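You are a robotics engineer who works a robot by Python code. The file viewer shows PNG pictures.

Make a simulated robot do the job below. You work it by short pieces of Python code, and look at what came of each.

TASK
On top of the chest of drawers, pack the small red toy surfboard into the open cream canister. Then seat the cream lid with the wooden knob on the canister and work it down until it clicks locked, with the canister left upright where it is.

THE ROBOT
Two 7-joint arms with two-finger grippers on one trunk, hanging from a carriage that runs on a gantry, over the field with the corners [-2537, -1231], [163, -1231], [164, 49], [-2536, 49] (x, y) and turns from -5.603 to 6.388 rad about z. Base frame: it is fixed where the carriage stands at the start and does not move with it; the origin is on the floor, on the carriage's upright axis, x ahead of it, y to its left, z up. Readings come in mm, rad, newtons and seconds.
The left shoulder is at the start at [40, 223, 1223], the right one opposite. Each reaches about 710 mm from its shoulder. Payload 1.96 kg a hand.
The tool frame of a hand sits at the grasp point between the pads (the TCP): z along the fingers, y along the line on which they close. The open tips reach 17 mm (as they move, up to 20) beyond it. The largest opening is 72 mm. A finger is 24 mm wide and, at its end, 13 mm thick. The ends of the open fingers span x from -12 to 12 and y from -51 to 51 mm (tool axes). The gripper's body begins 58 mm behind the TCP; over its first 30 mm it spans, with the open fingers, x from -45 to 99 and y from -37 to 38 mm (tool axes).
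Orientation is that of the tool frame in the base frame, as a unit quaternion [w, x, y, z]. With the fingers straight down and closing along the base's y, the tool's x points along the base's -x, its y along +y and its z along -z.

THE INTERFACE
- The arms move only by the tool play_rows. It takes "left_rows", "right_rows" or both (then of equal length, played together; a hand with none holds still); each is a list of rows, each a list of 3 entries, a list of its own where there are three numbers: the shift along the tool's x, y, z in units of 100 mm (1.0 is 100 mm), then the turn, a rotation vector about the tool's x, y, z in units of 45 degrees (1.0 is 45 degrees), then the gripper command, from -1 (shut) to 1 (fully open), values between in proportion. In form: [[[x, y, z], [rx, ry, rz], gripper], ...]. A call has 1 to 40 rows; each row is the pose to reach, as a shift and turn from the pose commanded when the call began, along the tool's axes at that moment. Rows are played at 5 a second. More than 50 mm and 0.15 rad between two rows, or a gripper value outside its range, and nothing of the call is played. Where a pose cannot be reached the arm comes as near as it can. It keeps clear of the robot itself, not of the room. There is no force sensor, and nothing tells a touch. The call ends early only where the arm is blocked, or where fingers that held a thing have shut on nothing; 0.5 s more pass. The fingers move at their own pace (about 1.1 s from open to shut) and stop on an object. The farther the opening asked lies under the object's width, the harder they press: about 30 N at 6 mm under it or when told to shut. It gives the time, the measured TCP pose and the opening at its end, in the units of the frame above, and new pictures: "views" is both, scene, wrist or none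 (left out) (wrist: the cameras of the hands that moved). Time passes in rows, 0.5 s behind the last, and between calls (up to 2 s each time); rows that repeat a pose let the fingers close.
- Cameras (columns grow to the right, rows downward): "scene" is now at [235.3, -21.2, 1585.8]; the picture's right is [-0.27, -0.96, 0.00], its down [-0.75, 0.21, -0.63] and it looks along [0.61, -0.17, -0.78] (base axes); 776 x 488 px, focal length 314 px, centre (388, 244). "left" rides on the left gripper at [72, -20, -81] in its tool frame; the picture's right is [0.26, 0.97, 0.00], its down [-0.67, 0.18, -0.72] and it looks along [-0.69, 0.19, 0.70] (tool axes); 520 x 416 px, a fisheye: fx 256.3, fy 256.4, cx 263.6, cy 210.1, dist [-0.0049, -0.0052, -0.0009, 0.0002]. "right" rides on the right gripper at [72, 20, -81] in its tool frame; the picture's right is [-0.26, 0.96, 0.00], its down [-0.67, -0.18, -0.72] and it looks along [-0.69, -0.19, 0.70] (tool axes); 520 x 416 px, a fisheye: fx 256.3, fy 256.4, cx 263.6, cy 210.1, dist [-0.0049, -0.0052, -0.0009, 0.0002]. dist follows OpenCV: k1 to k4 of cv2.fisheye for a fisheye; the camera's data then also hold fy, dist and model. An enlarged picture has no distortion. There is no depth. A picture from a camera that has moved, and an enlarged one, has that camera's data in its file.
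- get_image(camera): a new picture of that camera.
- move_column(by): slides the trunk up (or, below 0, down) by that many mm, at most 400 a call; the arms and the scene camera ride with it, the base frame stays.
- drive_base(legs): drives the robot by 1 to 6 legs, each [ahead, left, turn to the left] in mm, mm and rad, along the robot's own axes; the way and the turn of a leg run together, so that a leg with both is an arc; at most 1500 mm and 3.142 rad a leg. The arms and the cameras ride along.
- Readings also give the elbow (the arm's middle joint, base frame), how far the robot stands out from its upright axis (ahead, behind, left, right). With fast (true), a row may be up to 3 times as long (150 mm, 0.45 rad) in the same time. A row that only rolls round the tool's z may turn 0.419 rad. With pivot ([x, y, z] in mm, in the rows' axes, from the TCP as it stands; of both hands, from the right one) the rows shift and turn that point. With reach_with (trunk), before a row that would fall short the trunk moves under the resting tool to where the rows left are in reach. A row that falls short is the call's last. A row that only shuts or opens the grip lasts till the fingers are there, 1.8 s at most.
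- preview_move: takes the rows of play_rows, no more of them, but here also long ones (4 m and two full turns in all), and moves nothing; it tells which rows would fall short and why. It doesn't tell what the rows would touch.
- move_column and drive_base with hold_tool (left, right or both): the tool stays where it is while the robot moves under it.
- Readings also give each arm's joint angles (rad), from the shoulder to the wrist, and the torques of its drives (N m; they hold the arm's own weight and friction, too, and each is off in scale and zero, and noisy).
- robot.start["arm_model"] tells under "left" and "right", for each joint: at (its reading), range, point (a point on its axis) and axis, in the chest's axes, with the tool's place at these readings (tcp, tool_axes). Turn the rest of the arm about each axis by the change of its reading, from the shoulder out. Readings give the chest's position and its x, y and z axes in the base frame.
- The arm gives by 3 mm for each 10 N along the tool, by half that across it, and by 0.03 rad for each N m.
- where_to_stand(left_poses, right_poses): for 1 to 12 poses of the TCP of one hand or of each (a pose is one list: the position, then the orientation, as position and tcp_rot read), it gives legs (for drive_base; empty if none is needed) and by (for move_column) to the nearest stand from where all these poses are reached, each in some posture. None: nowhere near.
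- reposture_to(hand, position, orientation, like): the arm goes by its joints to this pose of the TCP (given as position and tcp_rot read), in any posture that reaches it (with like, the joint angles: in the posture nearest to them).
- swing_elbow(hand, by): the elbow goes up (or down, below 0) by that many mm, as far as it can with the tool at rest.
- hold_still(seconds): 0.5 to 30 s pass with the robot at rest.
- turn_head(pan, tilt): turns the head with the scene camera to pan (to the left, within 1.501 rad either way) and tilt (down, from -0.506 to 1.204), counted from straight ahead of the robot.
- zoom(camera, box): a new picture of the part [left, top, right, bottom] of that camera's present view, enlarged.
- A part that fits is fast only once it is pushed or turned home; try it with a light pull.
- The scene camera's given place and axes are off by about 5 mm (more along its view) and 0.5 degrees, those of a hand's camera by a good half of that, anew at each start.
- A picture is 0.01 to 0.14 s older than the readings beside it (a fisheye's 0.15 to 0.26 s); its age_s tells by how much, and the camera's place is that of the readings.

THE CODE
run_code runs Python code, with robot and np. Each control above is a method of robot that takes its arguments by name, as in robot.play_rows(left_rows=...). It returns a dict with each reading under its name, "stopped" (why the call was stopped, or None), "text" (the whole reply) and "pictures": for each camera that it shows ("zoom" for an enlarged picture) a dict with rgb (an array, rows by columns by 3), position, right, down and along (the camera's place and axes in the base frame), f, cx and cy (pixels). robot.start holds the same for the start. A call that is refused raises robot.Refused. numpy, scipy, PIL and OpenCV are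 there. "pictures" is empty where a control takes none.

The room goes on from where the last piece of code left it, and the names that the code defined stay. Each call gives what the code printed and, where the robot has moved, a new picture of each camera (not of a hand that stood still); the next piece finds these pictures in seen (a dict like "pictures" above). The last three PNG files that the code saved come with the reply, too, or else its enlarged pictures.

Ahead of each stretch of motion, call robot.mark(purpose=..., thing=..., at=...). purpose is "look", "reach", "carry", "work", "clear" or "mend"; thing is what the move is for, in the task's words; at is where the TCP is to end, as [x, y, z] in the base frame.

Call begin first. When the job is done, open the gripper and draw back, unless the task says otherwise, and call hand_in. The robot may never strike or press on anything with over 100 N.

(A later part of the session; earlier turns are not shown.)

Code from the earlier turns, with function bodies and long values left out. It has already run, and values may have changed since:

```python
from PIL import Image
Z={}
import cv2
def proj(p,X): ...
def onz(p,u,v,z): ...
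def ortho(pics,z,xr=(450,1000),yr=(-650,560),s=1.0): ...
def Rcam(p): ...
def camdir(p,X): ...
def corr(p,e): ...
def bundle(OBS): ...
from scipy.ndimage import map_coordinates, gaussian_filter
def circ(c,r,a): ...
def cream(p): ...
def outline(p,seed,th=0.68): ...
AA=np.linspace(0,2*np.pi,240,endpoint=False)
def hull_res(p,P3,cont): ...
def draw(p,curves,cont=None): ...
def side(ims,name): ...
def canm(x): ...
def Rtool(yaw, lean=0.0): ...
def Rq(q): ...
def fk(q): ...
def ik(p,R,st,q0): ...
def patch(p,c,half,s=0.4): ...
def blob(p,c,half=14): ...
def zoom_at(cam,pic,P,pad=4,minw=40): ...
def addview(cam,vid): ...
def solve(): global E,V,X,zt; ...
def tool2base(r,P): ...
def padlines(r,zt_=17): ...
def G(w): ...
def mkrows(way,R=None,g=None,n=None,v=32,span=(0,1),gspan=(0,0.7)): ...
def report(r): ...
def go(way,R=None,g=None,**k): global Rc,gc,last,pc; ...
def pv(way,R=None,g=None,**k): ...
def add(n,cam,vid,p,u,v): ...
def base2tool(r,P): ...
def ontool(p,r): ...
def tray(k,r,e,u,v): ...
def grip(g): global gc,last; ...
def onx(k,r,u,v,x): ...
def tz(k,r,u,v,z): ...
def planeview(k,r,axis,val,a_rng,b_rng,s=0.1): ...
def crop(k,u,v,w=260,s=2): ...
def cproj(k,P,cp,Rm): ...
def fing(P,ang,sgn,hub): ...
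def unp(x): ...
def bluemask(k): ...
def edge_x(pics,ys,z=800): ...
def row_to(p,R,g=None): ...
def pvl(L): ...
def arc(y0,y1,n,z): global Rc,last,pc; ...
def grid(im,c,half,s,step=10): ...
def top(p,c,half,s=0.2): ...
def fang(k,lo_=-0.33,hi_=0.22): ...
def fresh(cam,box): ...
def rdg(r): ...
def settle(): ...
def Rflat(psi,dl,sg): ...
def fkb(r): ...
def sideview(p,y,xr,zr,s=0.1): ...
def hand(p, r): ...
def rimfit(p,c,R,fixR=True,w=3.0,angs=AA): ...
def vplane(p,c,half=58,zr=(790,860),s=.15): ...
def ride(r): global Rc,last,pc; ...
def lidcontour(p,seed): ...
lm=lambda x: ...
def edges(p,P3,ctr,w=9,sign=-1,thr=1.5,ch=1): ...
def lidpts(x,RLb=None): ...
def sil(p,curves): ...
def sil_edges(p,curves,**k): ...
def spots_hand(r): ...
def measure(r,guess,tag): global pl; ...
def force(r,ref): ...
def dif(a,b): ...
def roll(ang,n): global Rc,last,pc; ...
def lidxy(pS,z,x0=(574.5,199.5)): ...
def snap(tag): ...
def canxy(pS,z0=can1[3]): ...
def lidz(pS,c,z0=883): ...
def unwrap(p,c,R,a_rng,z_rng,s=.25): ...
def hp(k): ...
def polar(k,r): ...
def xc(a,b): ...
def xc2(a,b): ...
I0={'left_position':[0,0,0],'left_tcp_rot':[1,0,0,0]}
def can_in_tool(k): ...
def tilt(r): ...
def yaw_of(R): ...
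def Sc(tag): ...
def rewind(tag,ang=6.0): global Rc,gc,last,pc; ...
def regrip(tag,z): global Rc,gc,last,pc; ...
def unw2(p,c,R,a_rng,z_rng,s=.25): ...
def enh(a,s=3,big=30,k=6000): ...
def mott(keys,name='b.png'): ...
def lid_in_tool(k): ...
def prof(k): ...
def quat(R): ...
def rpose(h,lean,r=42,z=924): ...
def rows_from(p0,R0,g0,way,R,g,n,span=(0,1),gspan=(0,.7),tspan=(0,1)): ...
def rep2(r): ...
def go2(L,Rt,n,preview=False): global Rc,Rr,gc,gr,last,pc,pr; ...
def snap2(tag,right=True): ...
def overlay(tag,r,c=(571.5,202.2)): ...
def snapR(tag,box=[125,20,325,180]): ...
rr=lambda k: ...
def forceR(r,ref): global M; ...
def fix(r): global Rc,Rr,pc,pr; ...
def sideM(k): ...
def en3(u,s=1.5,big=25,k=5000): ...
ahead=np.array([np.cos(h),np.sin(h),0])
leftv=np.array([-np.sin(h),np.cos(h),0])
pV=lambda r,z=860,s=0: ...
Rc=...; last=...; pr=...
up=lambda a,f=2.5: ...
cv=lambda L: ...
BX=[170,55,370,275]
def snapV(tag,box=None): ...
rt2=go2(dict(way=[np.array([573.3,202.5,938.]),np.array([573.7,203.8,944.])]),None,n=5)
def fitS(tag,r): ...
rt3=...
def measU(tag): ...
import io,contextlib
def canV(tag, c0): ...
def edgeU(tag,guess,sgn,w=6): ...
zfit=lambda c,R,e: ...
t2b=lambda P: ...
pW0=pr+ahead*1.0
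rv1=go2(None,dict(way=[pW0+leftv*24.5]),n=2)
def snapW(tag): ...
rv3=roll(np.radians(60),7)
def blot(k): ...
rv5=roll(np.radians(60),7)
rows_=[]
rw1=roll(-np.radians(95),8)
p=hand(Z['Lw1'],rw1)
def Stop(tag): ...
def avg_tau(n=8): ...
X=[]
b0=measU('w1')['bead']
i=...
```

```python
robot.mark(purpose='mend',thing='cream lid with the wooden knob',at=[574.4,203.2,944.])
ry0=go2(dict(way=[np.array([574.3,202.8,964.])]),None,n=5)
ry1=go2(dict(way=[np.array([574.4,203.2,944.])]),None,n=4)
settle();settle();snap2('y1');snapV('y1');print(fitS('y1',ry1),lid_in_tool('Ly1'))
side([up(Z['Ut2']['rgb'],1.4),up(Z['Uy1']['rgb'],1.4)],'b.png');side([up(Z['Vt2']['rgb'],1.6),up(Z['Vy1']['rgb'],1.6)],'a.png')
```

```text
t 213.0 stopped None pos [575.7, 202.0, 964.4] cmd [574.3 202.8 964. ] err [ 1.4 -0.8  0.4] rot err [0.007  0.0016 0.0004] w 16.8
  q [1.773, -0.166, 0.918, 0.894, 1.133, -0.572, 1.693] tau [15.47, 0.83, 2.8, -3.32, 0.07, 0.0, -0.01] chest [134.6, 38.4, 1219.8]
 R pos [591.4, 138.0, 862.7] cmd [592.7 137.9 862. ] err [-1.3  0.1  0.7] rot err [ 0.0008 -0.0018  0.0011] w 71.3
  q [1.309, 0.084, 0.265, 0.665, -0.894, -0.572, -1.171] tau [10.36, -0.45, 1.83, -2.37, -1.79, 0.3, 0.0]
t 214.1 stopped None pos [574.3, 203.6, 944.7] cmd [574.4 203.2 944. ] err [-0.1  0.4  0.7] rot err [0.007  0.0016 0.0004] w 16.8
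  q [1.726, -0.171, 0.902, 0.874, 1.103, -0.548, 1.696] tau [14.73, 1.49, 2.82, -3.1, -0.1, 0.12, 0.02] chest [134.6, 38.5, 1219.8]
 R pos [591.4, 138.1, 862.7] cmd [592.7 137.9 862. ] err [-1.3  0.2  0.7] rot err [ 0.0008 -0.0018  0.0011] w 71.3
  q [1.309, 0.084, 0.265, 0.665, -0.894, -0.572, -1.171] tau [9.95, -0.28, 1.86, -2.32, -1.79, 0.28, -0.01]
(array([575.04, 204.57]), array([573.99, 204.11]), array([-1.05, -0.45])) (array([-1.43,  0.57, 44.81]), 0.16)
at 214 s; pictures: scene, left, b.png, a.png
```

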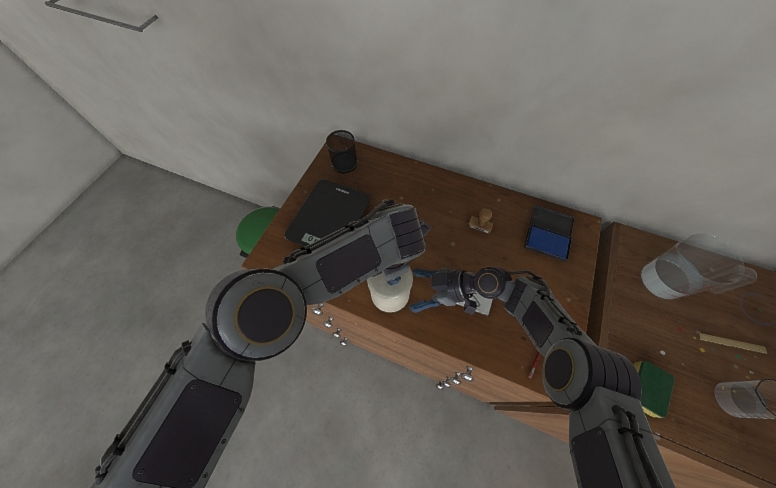

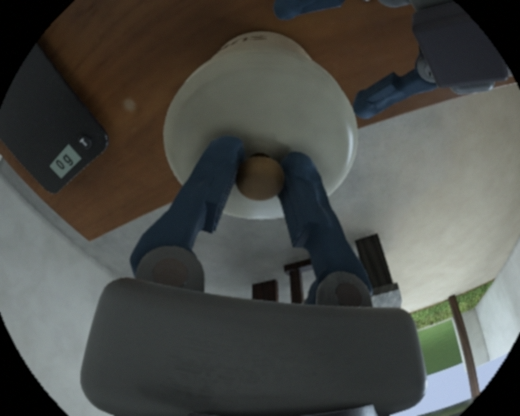

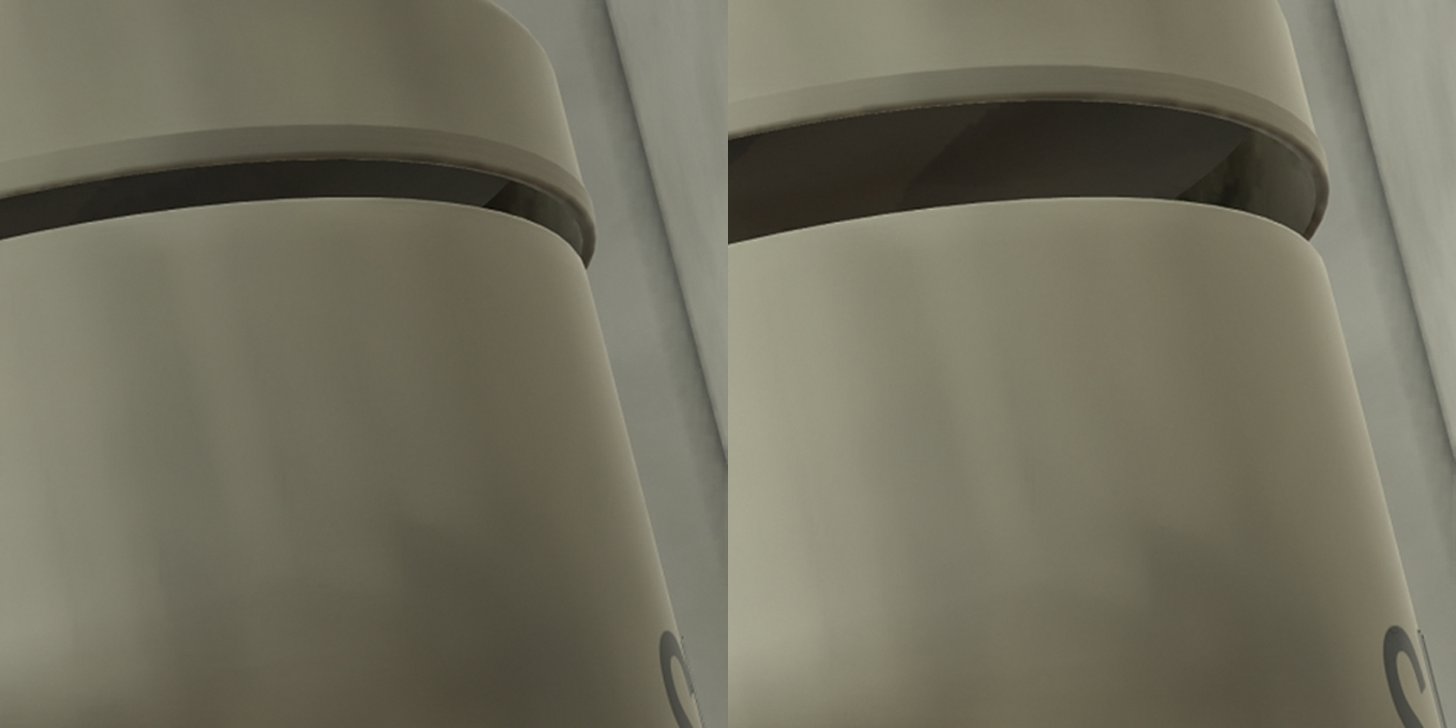

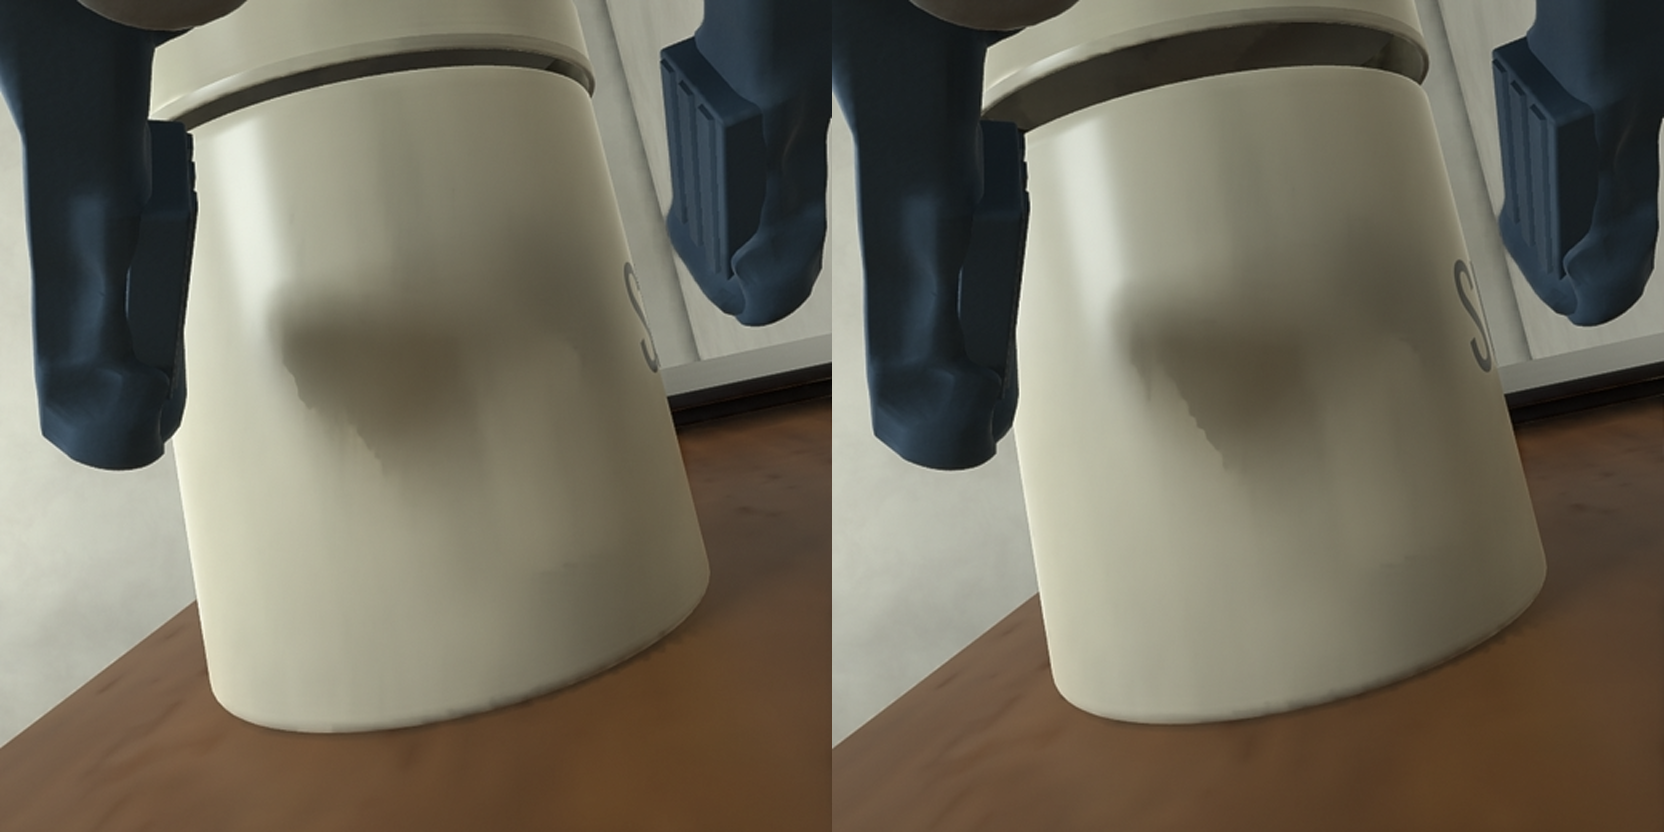

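```python
snap2('y1b');snapV('y1b');print(fkb(rt2),fkb(ry1),fitS('y1b',ry1),{k:Z['Uy1b'][k] for k in Z['Uy1b'] if k!='rgb'},Z['Uy1'].get('age_s'))
r=robot.get_image(camera='right');print(r['text'])
side([up(Z['Uy1']['rgb'],1.4),up(Z['Uy1b']['rgb'],1.4)],'b.png')
```

```text
[573.1822 204.0057 945.3227] [575.103  203.5439 945.2312] (array([575.04, 204.56]), array([573.99, 204.11]), array([-1.05, -0.45])) {'position': array([600.9,  29.5, 848.6]), 'right': array([-0.9705, -0.1143,  0.2123]), 'down': array([ 0.2275, -0.1425,  0.9633]), 'along': array([-0.0799,  0.9831,  0.1643]), 'f': 1281.8, 'cx': 332.2, 'cy': 129.0, 'age_s': 0.208} 0.208
taken
at 214 s; pictures: b.png
```

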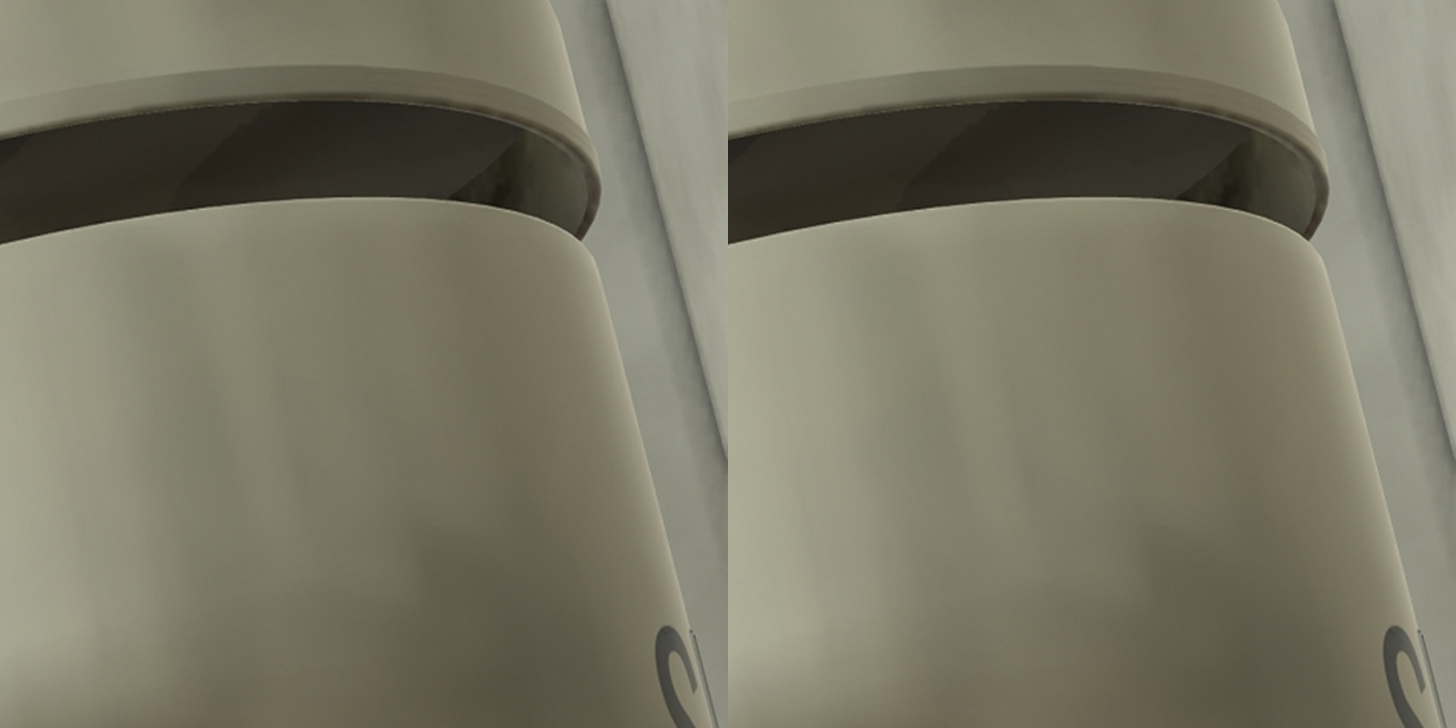

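```python
robot.mark(purpose='carry',thing='cream lid with the wooden knob',at=[574.5,203.6,925.6])
def step(tag,z,n=1,xy=(574.5,203.6)):
    global last
    with contextlib.redirect_stdout(io.StringIO()): r=go2(dict(way=[np.array([xy[0],xy[1],z])],tspan=(0,n/(n+2))),None,n=n+2)
    Z['U'+tag]=robot.zoom(camera='right',box=[200,195,300,275])['pictures']['zoom'];Z['V'+tag]=robot.zoom(camera='right',box=BX)['pictures']['zoom'];snap2(tag);m=measU(tag);s=Stop(tag)
    print(r['t'],r['stopped'],z,fkb(r).round(1),'bead',m['bead'],'S',tuple(map(float,s)),'lid up (px)',round(b0-m['bead']+s[1],1),'lat',round(m['lat']-0.2*(m['bead']-232),1),'can',m['can'],'F',force(r,ry1),'scene',fitS(tag,ru7),r['left_joint torques']);return r
ry2=go2(dict(way=[np.array([574.5,203.6,935.])]),None,n=3)
if ry2['left_position'][2]-935<2.6: ry3=step('y3',925.6,3)
side([up(Z['Uw1']['rgb'],1.4),up(Z['Uy3']['rgb'],1.4)],'b.png')
```

```text
t 215.0 stopped None pos [574.5, 203.8, 935.1] cmd [574.5 203.6 935. ] err [0.  0.2 0.1] rot err [0.007  0.0016 0.0004] w 16.8
  q [1.702, -0.176, 0.89, 0.857, 1.087, -0.539, 1.696] tau [14.63, 0.88, 2.8, -2.85, -0.09, 0.13, 0.03] chest [134.6, 38.4, 1219.8]
 R pos [591.4, 138.0, 862.7] cmd [592.7 137.9 862. ] err [-1.3  0.1  0.7] rot err [ 0.0008 -0.0018  0.0011] w 71.3
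  q [1.309, 0.084, 0.265, 0.665, -0.894, -0.572, -1.171] tau [10.13, -0.44, 2.0, -2.3, -1.79, 0.29, 0.0]
216.0 None 925.6 [575.3 204.  927. ] bead 226.32 S (2.9, -0.6) lid up (px) 8.4 lat -5.6 can 471.22 F [ 1.1 -0.9  1.4] scene (array([575.04, 204.63]), array([575.3 , 205.16]), array([0.26, 0.53])) [14.02, 1.49, 2.0, -2.57, 0.13, 0.19, 0.01]
at 216 s; pictures: scene, left, b.png
```

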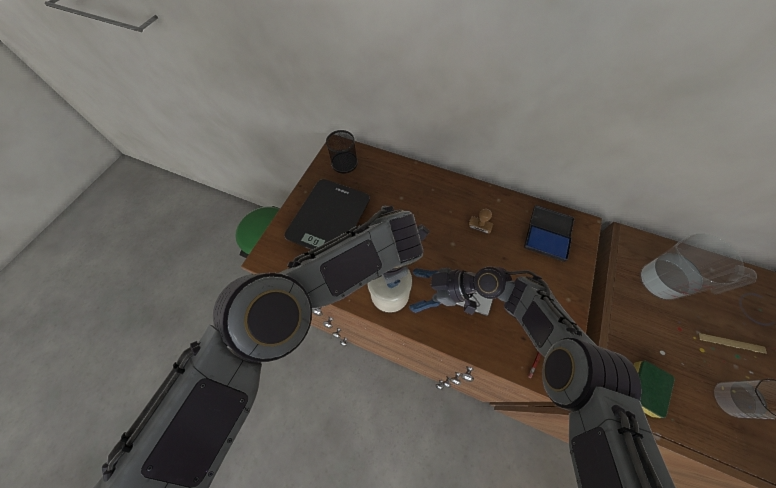

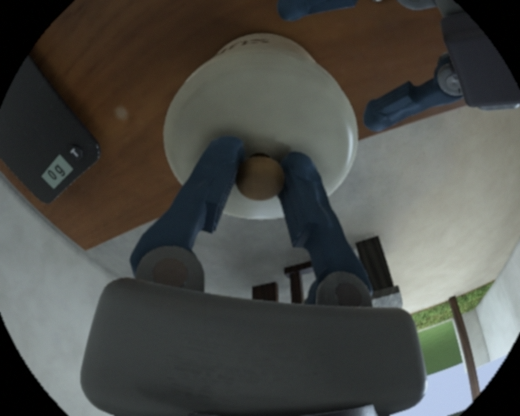

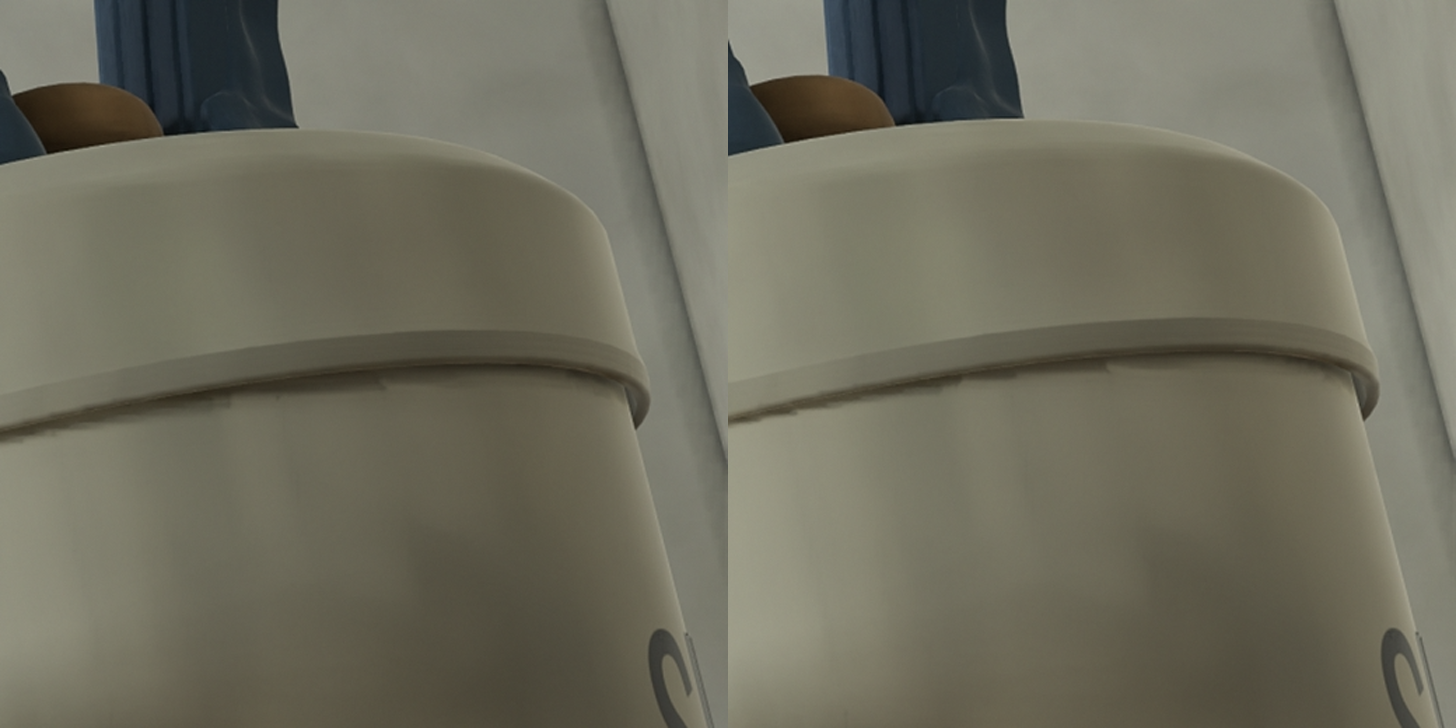

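```python
robot.mark(purpose='work',thing='cream lid with the wooden knob',at=[574.5,203.6,925.])
Y=[step('y%d'%(i+4),z) for i,z in enumerate((925.,924.4,923.8,923.,921.5))]
```

```text
216.7 None 925.0 [576.1 204.5 927.9] bead 225.66 S (2.4, -1.6) lid up (px) 8.0 lat -5.7 can 471.0 F [ 0.7 -1.   2.1] scene (array([575.03, 204.65]), array([575.3 , 205.26]), array([0.27, 0.61])) [13.81, 1.36, 1.78, -2.77, 0.23, 0.23, 0.02]
217.4 None 924.4 [576.  204.5 927.9] bead 226.04 S (2.6, -1.7) lid up (px) 7.6 lat -6.2 can 471.2 F [ 0.6 -0.8  2.3] scene (array([575.06, 204.69]), array([575.27, 205.33]), array([0.22, 0.64])) [13.76, 1.3, 1.9, -2.78, 0.2, 0.25, 0.02]
218.1 None 923.8 [575.5 204.3 927.1] bead 228.02 S (2.6, -0.8) lid up (px) 6.5 lat -6.1 can 470.86 F [ 0.3 -1.1  4.2] scene (array([575.04, 204.69]), array([575.26, 205.35]), array([0.22, 0.65])) [13.04, 1.59, 1.66, -2.53, 0.12, 0.32, 0.02]
218.8 None 923.0 [575.1 204.7 926.2] bead 234.3 S (3.4, -2.3) lid up (px) -1.3 lat -7.2 can 471.84 F [ 0.5 -1.4  4.1] scene (array([575.14, 205.06]), array([574.83, 204.99]), array([-0.3 , -0.07])) [13.14, 1.48, 1.46, -2.47, 0.28, 0.55, 0.06]
219.5 None 921.5 [575.2 204.5 926.3] bead 235.82 S (2.9, -0.6) lid up (px) -1.1 lat -6.8 can 471.1 F [-0.7 -1.3  7.2] scene (array([575.11, 205.05]), array([574.8 , 204.99]), array([-0.31, -0.06])) [12.09, 1.56, 1.23, -2.44, 0.05, 0.5, 0.01]
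at 220 s; pictures: scene, 1452_zoom.png, 1453_zoom.png, 1454_zoom.png
```

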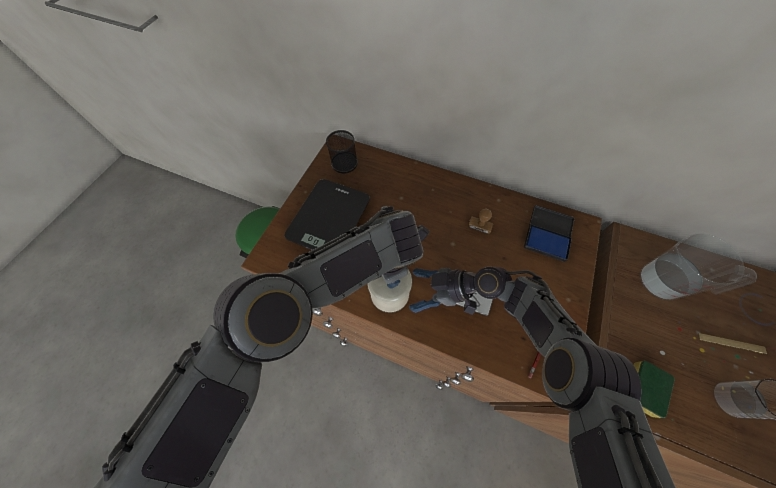

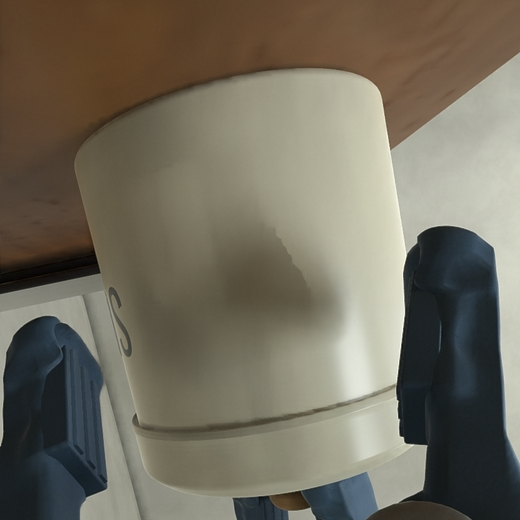

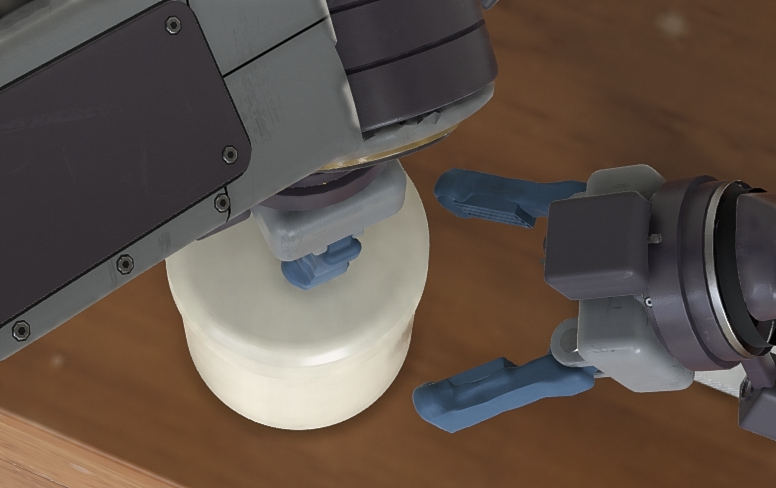

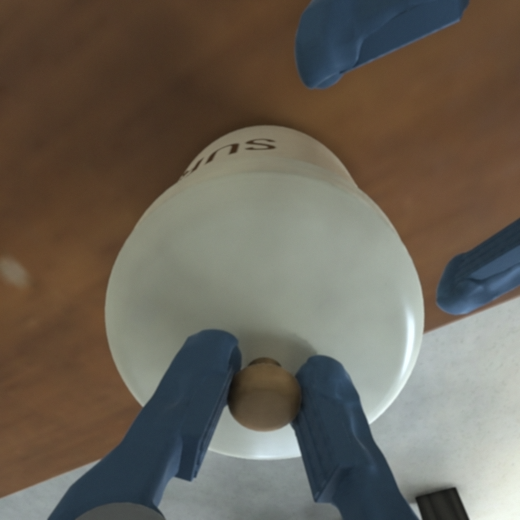

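```python
rz0=step('z0',917.5,3)
if not rz0['stopped']:
    robot.mark(purpose='clear',thing='cream lid with the wooden knob',at=[574.5,203.6,1010.])
    with contextlib.redirect_stdout(io.StringIO()): rz1=go2(dict(way=[np.array([574.5,203.6,922.5])],g=G(42),gspan=(0.3,1)),None,n=6)
    report(rz1)
else: fix(rz0)
```

```text
220.9 None 917.5 [575.5 204.8 926.3] bead 232.8 S (4.6, -3.4) lid up (px) -0.9 lat -6.6 can 473.48 F [-5.9 -2.  21.5] scene (array([575.22, 205.11]), array([574.97, 205.01]), array([-0.25, -0.1 ])) [7.46, 1.91, -0.35, -1.91, -0.6, 1.21, 0.01]
t 222.7 stopped None pos [577.0, 206.5, 929.0] cmd [574.5 203.6 922.5] err [2.5 2.9 6.5] rot err [-0.0033 -0.003   0.0004] w 42.0
  q [1.681, -0.175, 0.881, 0.84, 1.07, -0.539, 1.691] tau [10.18, 0.0, 2.15, -0.49, 0.11, -0.13, 0.01] chest [135.5, 38.8, 1219.9]
at 223 s; pictures: scene, left, 1459_zoom.png, 1460_zoom.png, 1461_zoom.png
```

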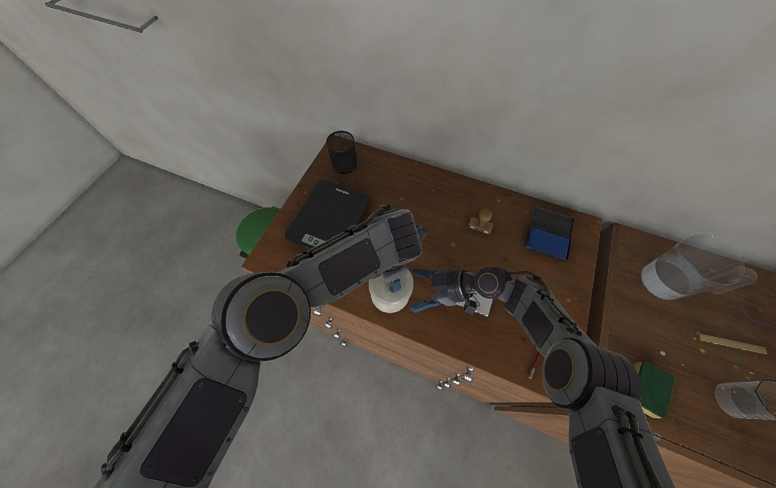

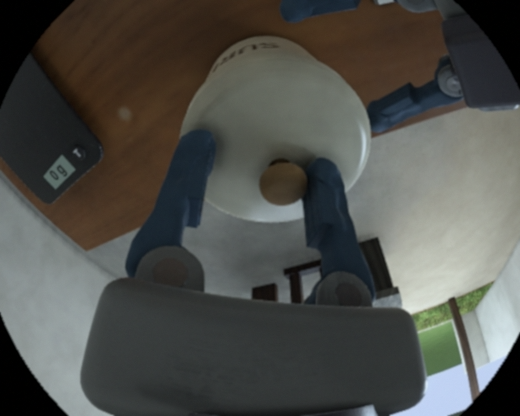

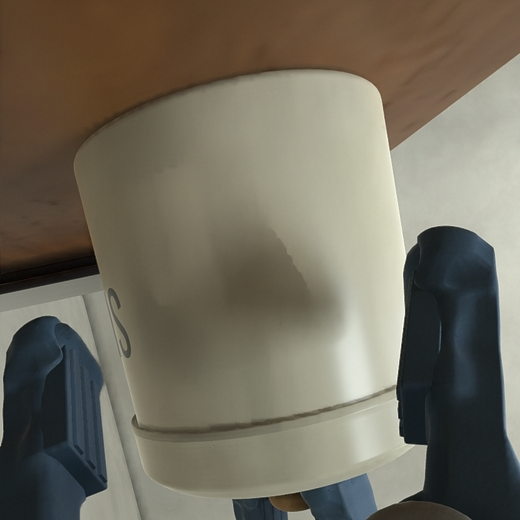

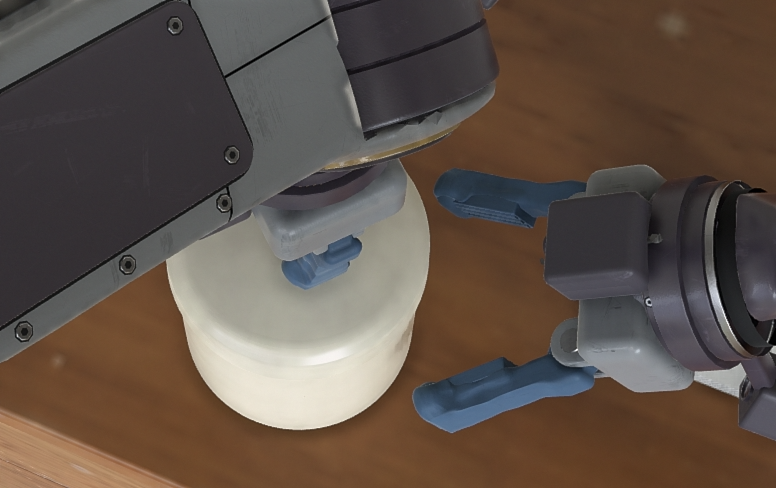

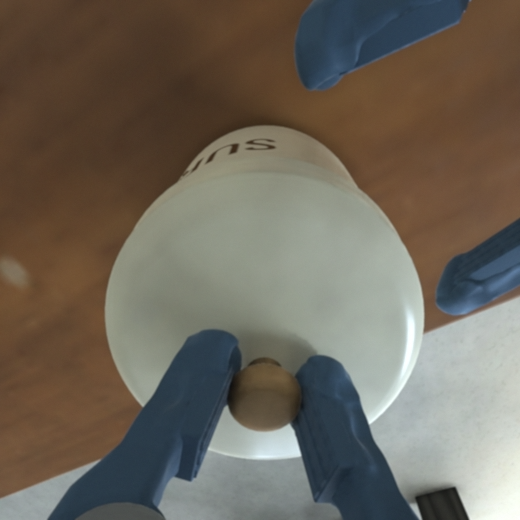

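```python
ty=Rc[:,1].copy();ty[2]=0
p_up=np.array([560.,235.,1060.])
robot.mark(purpose='clear',thing='cream lid with the wooden knob',at=list(map(float,p_up)))
rz2=go2(dict(way=[np.array([574.5,203.6,932.])+ty*1.5,np.array([574.5,203.6,960.])+ty*5,p_up],g=1.0,gspan=(0.25,0.9),tspan=(0,.86)),None,n=14)
snap2('z2');snapV('z2');print(fitS('z2',ru7))
side([up(Z['Vz0']['rgb'],1.6),up(Z['Vz2']['rgb'],1.6)],'a.png');side([up(Z['Uz0']['rgb'],1.4),up(Z['Uz2']['rgb'],1.4)],'b.png');Image.fromarray(Z['Sz2']['rgb']).save('c.png')
```

```text
t 225.6 stopped None pos [560.9, 234.9, 1061.6] cmd [ 560.  235. 1060.] err [ 0.9 -0.1  1.6] rot err [-0.0014 -0.0037 -0.0014] w 72.0
  q [2.056, -0.012, 0.942, 1.127, 1.199, -0.702, 1.689] tau [14.17, 1.55, 3.0, -3.76, 0.02, 0.0, -0.01] chest [134.5, 37.5, 1217.1]
 R pos [592.0, 137.0, 861.9] cmd [592.7 137.9 862. ] err [-0.7 -0.9 -0.1] rot err [ 0.0008 -0.0018  0.0011] w 71.3
  q [1.314, 0.084, 0.262, 0.67, -0.895, -0.569, -1.171] tau [9.76, -0.81, 1.99, -2.5, -1.76, 0.3, 0.01]
(array([575.18, 205.01]), array([575.03, 205.1 ]), array([-0.15,  0.09]))
at 226 s; pictures: scene, left, a.png, b.png, c.png
```

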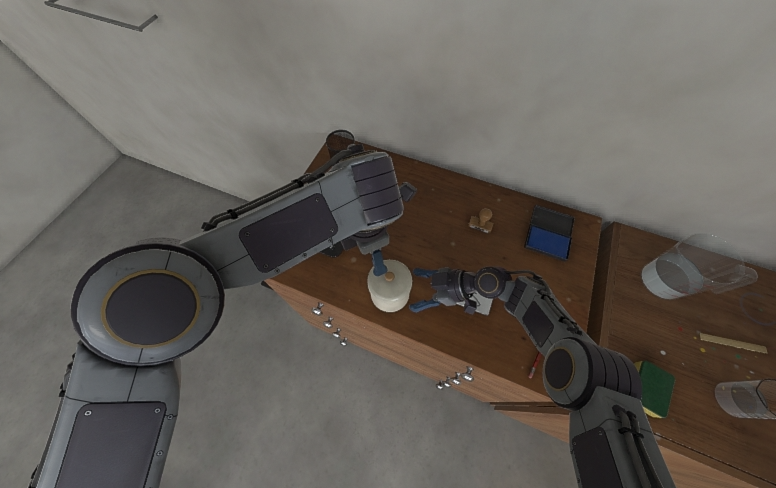

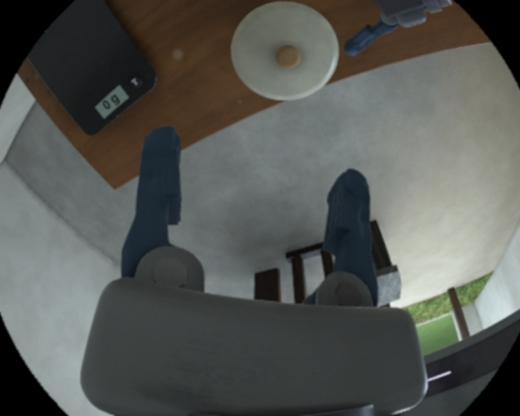

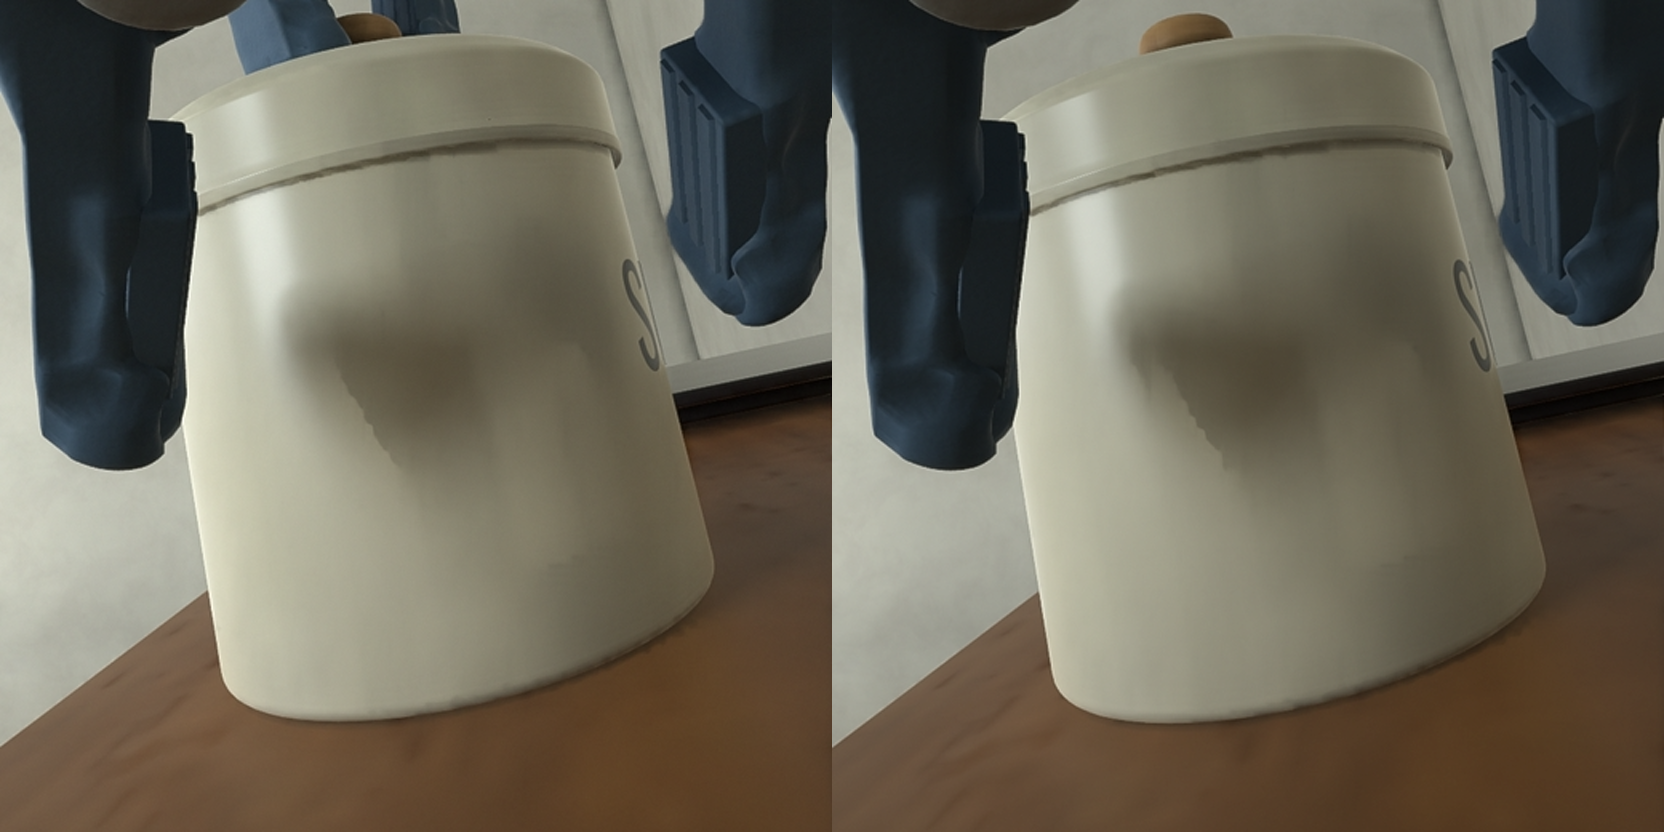

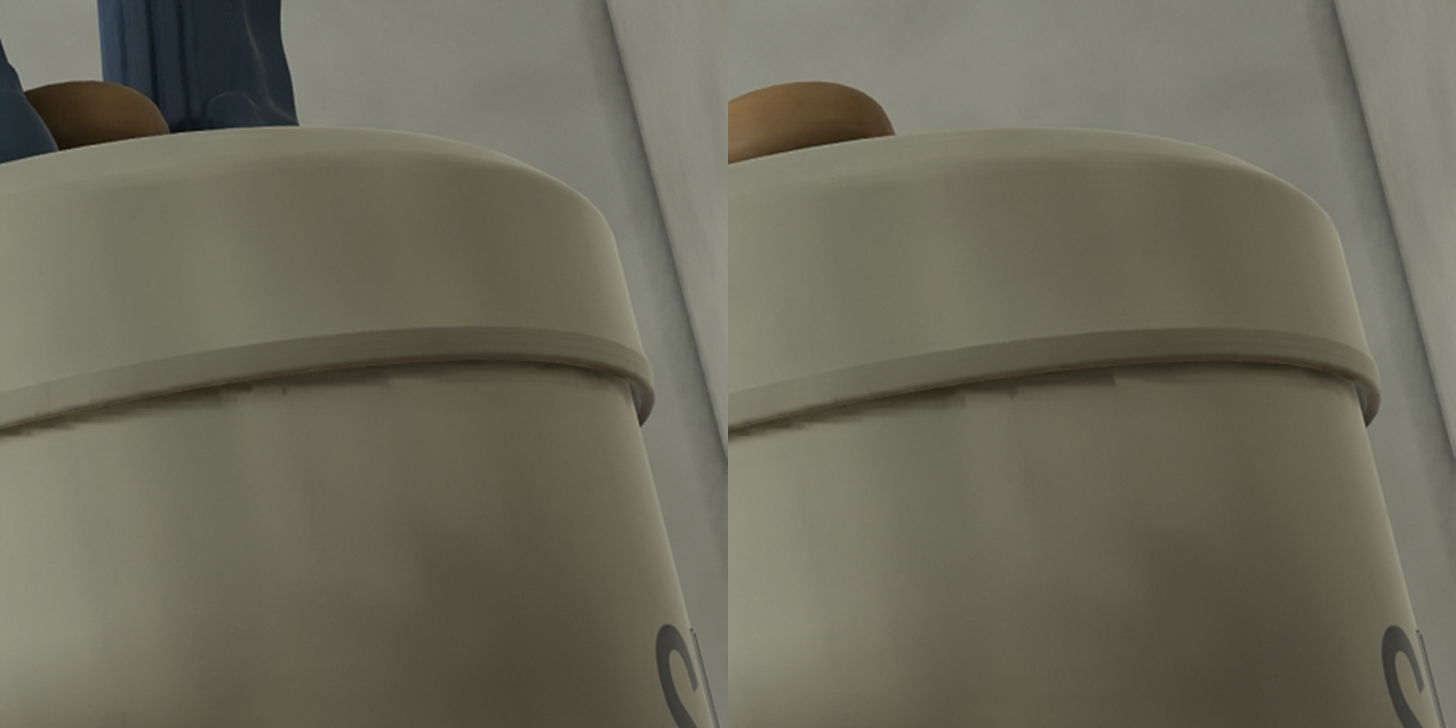

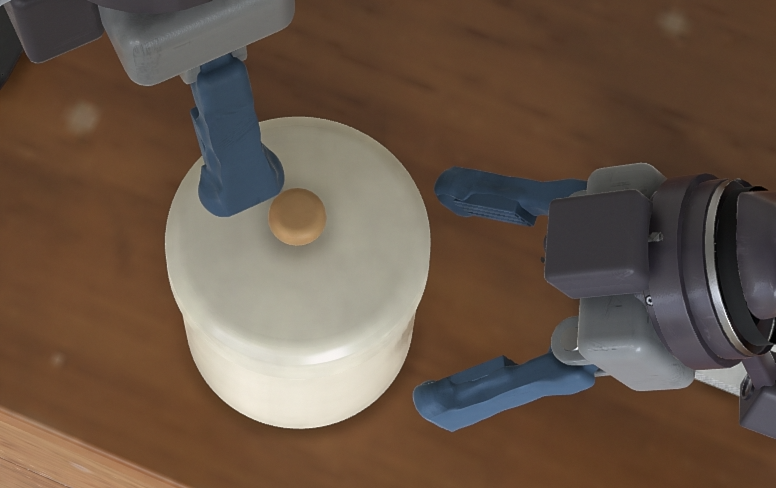

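```python
m=measU('z2');s=Stop('z2');lu=b0-m['bead']+s[1];print('lid up px',round(lu,1),'lat',round(m['lat']-0.2*(m['bead']-232),1))
if abs(lu)<2.5:
    pe=pr-leftv*150+[0,0,150]
    robot.mark(purpose='clear',thing='cream canister',at=list(map(float,pe)))
    rz3=go2(None,dict(way=[pe],tspan=(0,.85)),n=11)
    Z['Sfin']=robot.zoom(camera='scene',box=[230,115,650,420])['pictures']['zoom'];Image.fromarray(Z['Sfin']['rgb']).save('a.png')
    pR_=robot.get_image(camera='right')['pictures']['right'];zf=zoom_at('right',pR_,np.vstack([circ([575,204,800],55,AA),circ([575,204,935],55,AA)]))
    Image.fromarray(up(zf['rgb'],1.5)).save('b.png');Image.fromarray(robot.start['pictures']['scene']['rgb']).save('c.png')
```

```text
lid up px -0.6 lat -7.0
t 229.0 stopped None pos [560.9, 234.9, 1061.4] cmd [ 560.  235. 1060.] err [ 0.9 -0.1  1.4] rot err [-0.0014 -0.0037 -0.0014] w 72.0
  q [2.056, -0.012, 0.942, 1.126, 1.199, -0.702, 1.689] tau [14.33, 1.97, 3.19, -3.41, -0.02, 0.05, 0.01] chest [134.5, 37.6, 1217.1]
 R pos [632.8, -6.4, 1011.7] cmd [ 632.7   -6.6 1012. ] err [ 0.1  0.2 -0.3] rot err [ 0.0015 -0.0023 -0.0011] w 71.3
  q [1.852, 0.408, -0.007, 1.108, -1.189, -0.724, -1.105] tau [10.42, -1.51, 1.59, -1.98, -1.49, 0.37, -0.01]
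at 229 s; pictures: scene, right, a.png, b.png, c.png
```

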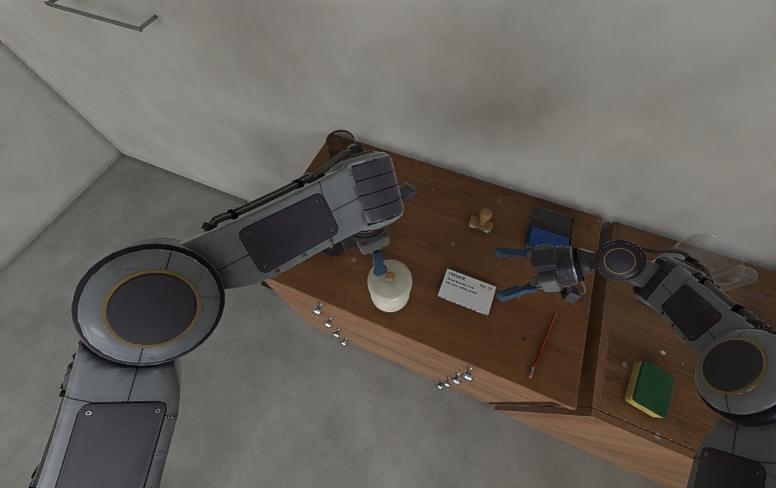

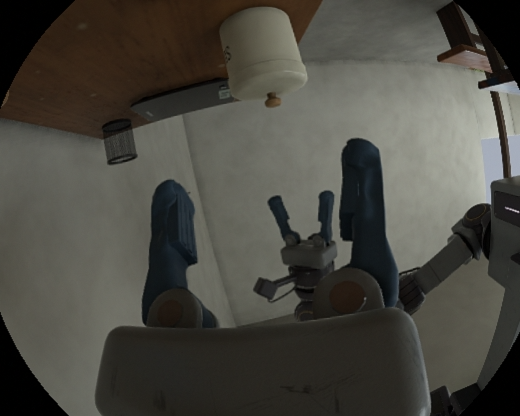

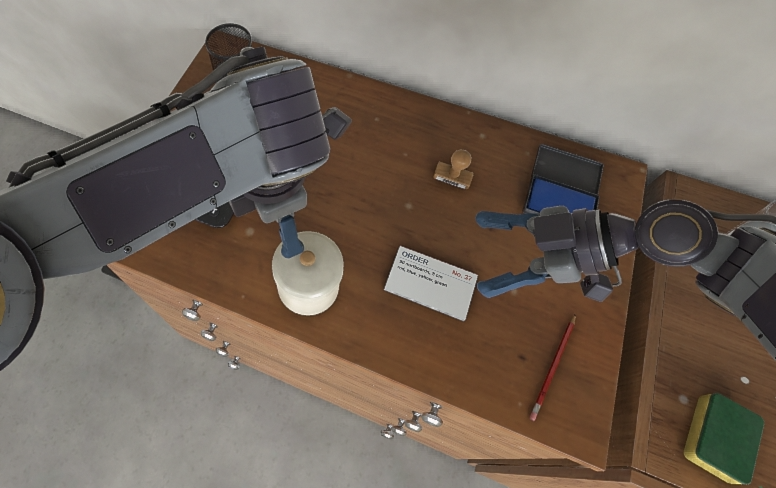

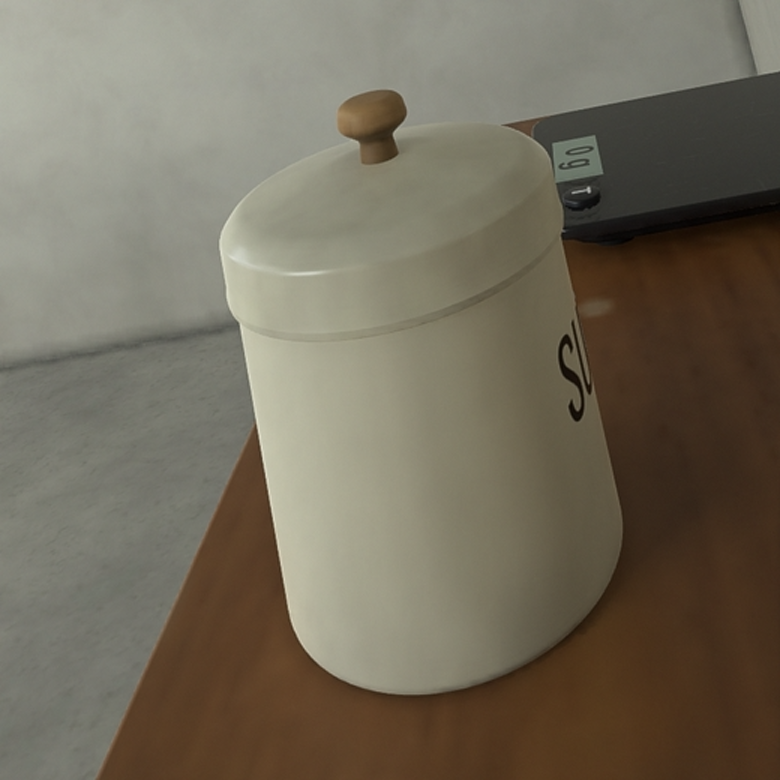

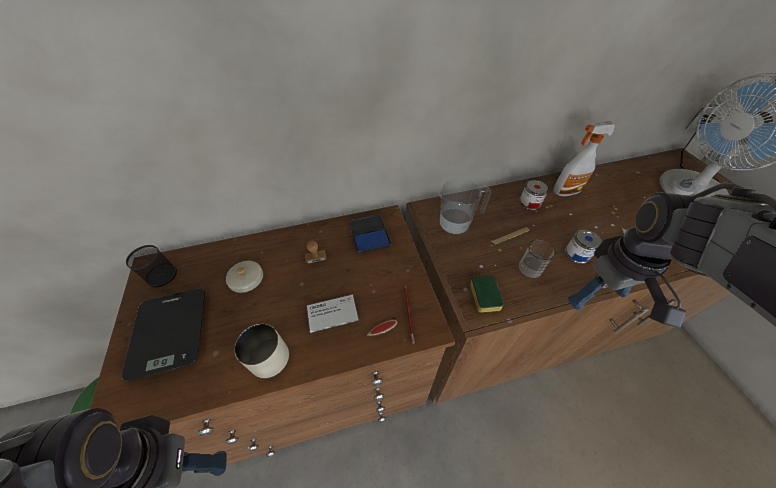

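Request:
hand_in()

```text
Handed in.
```

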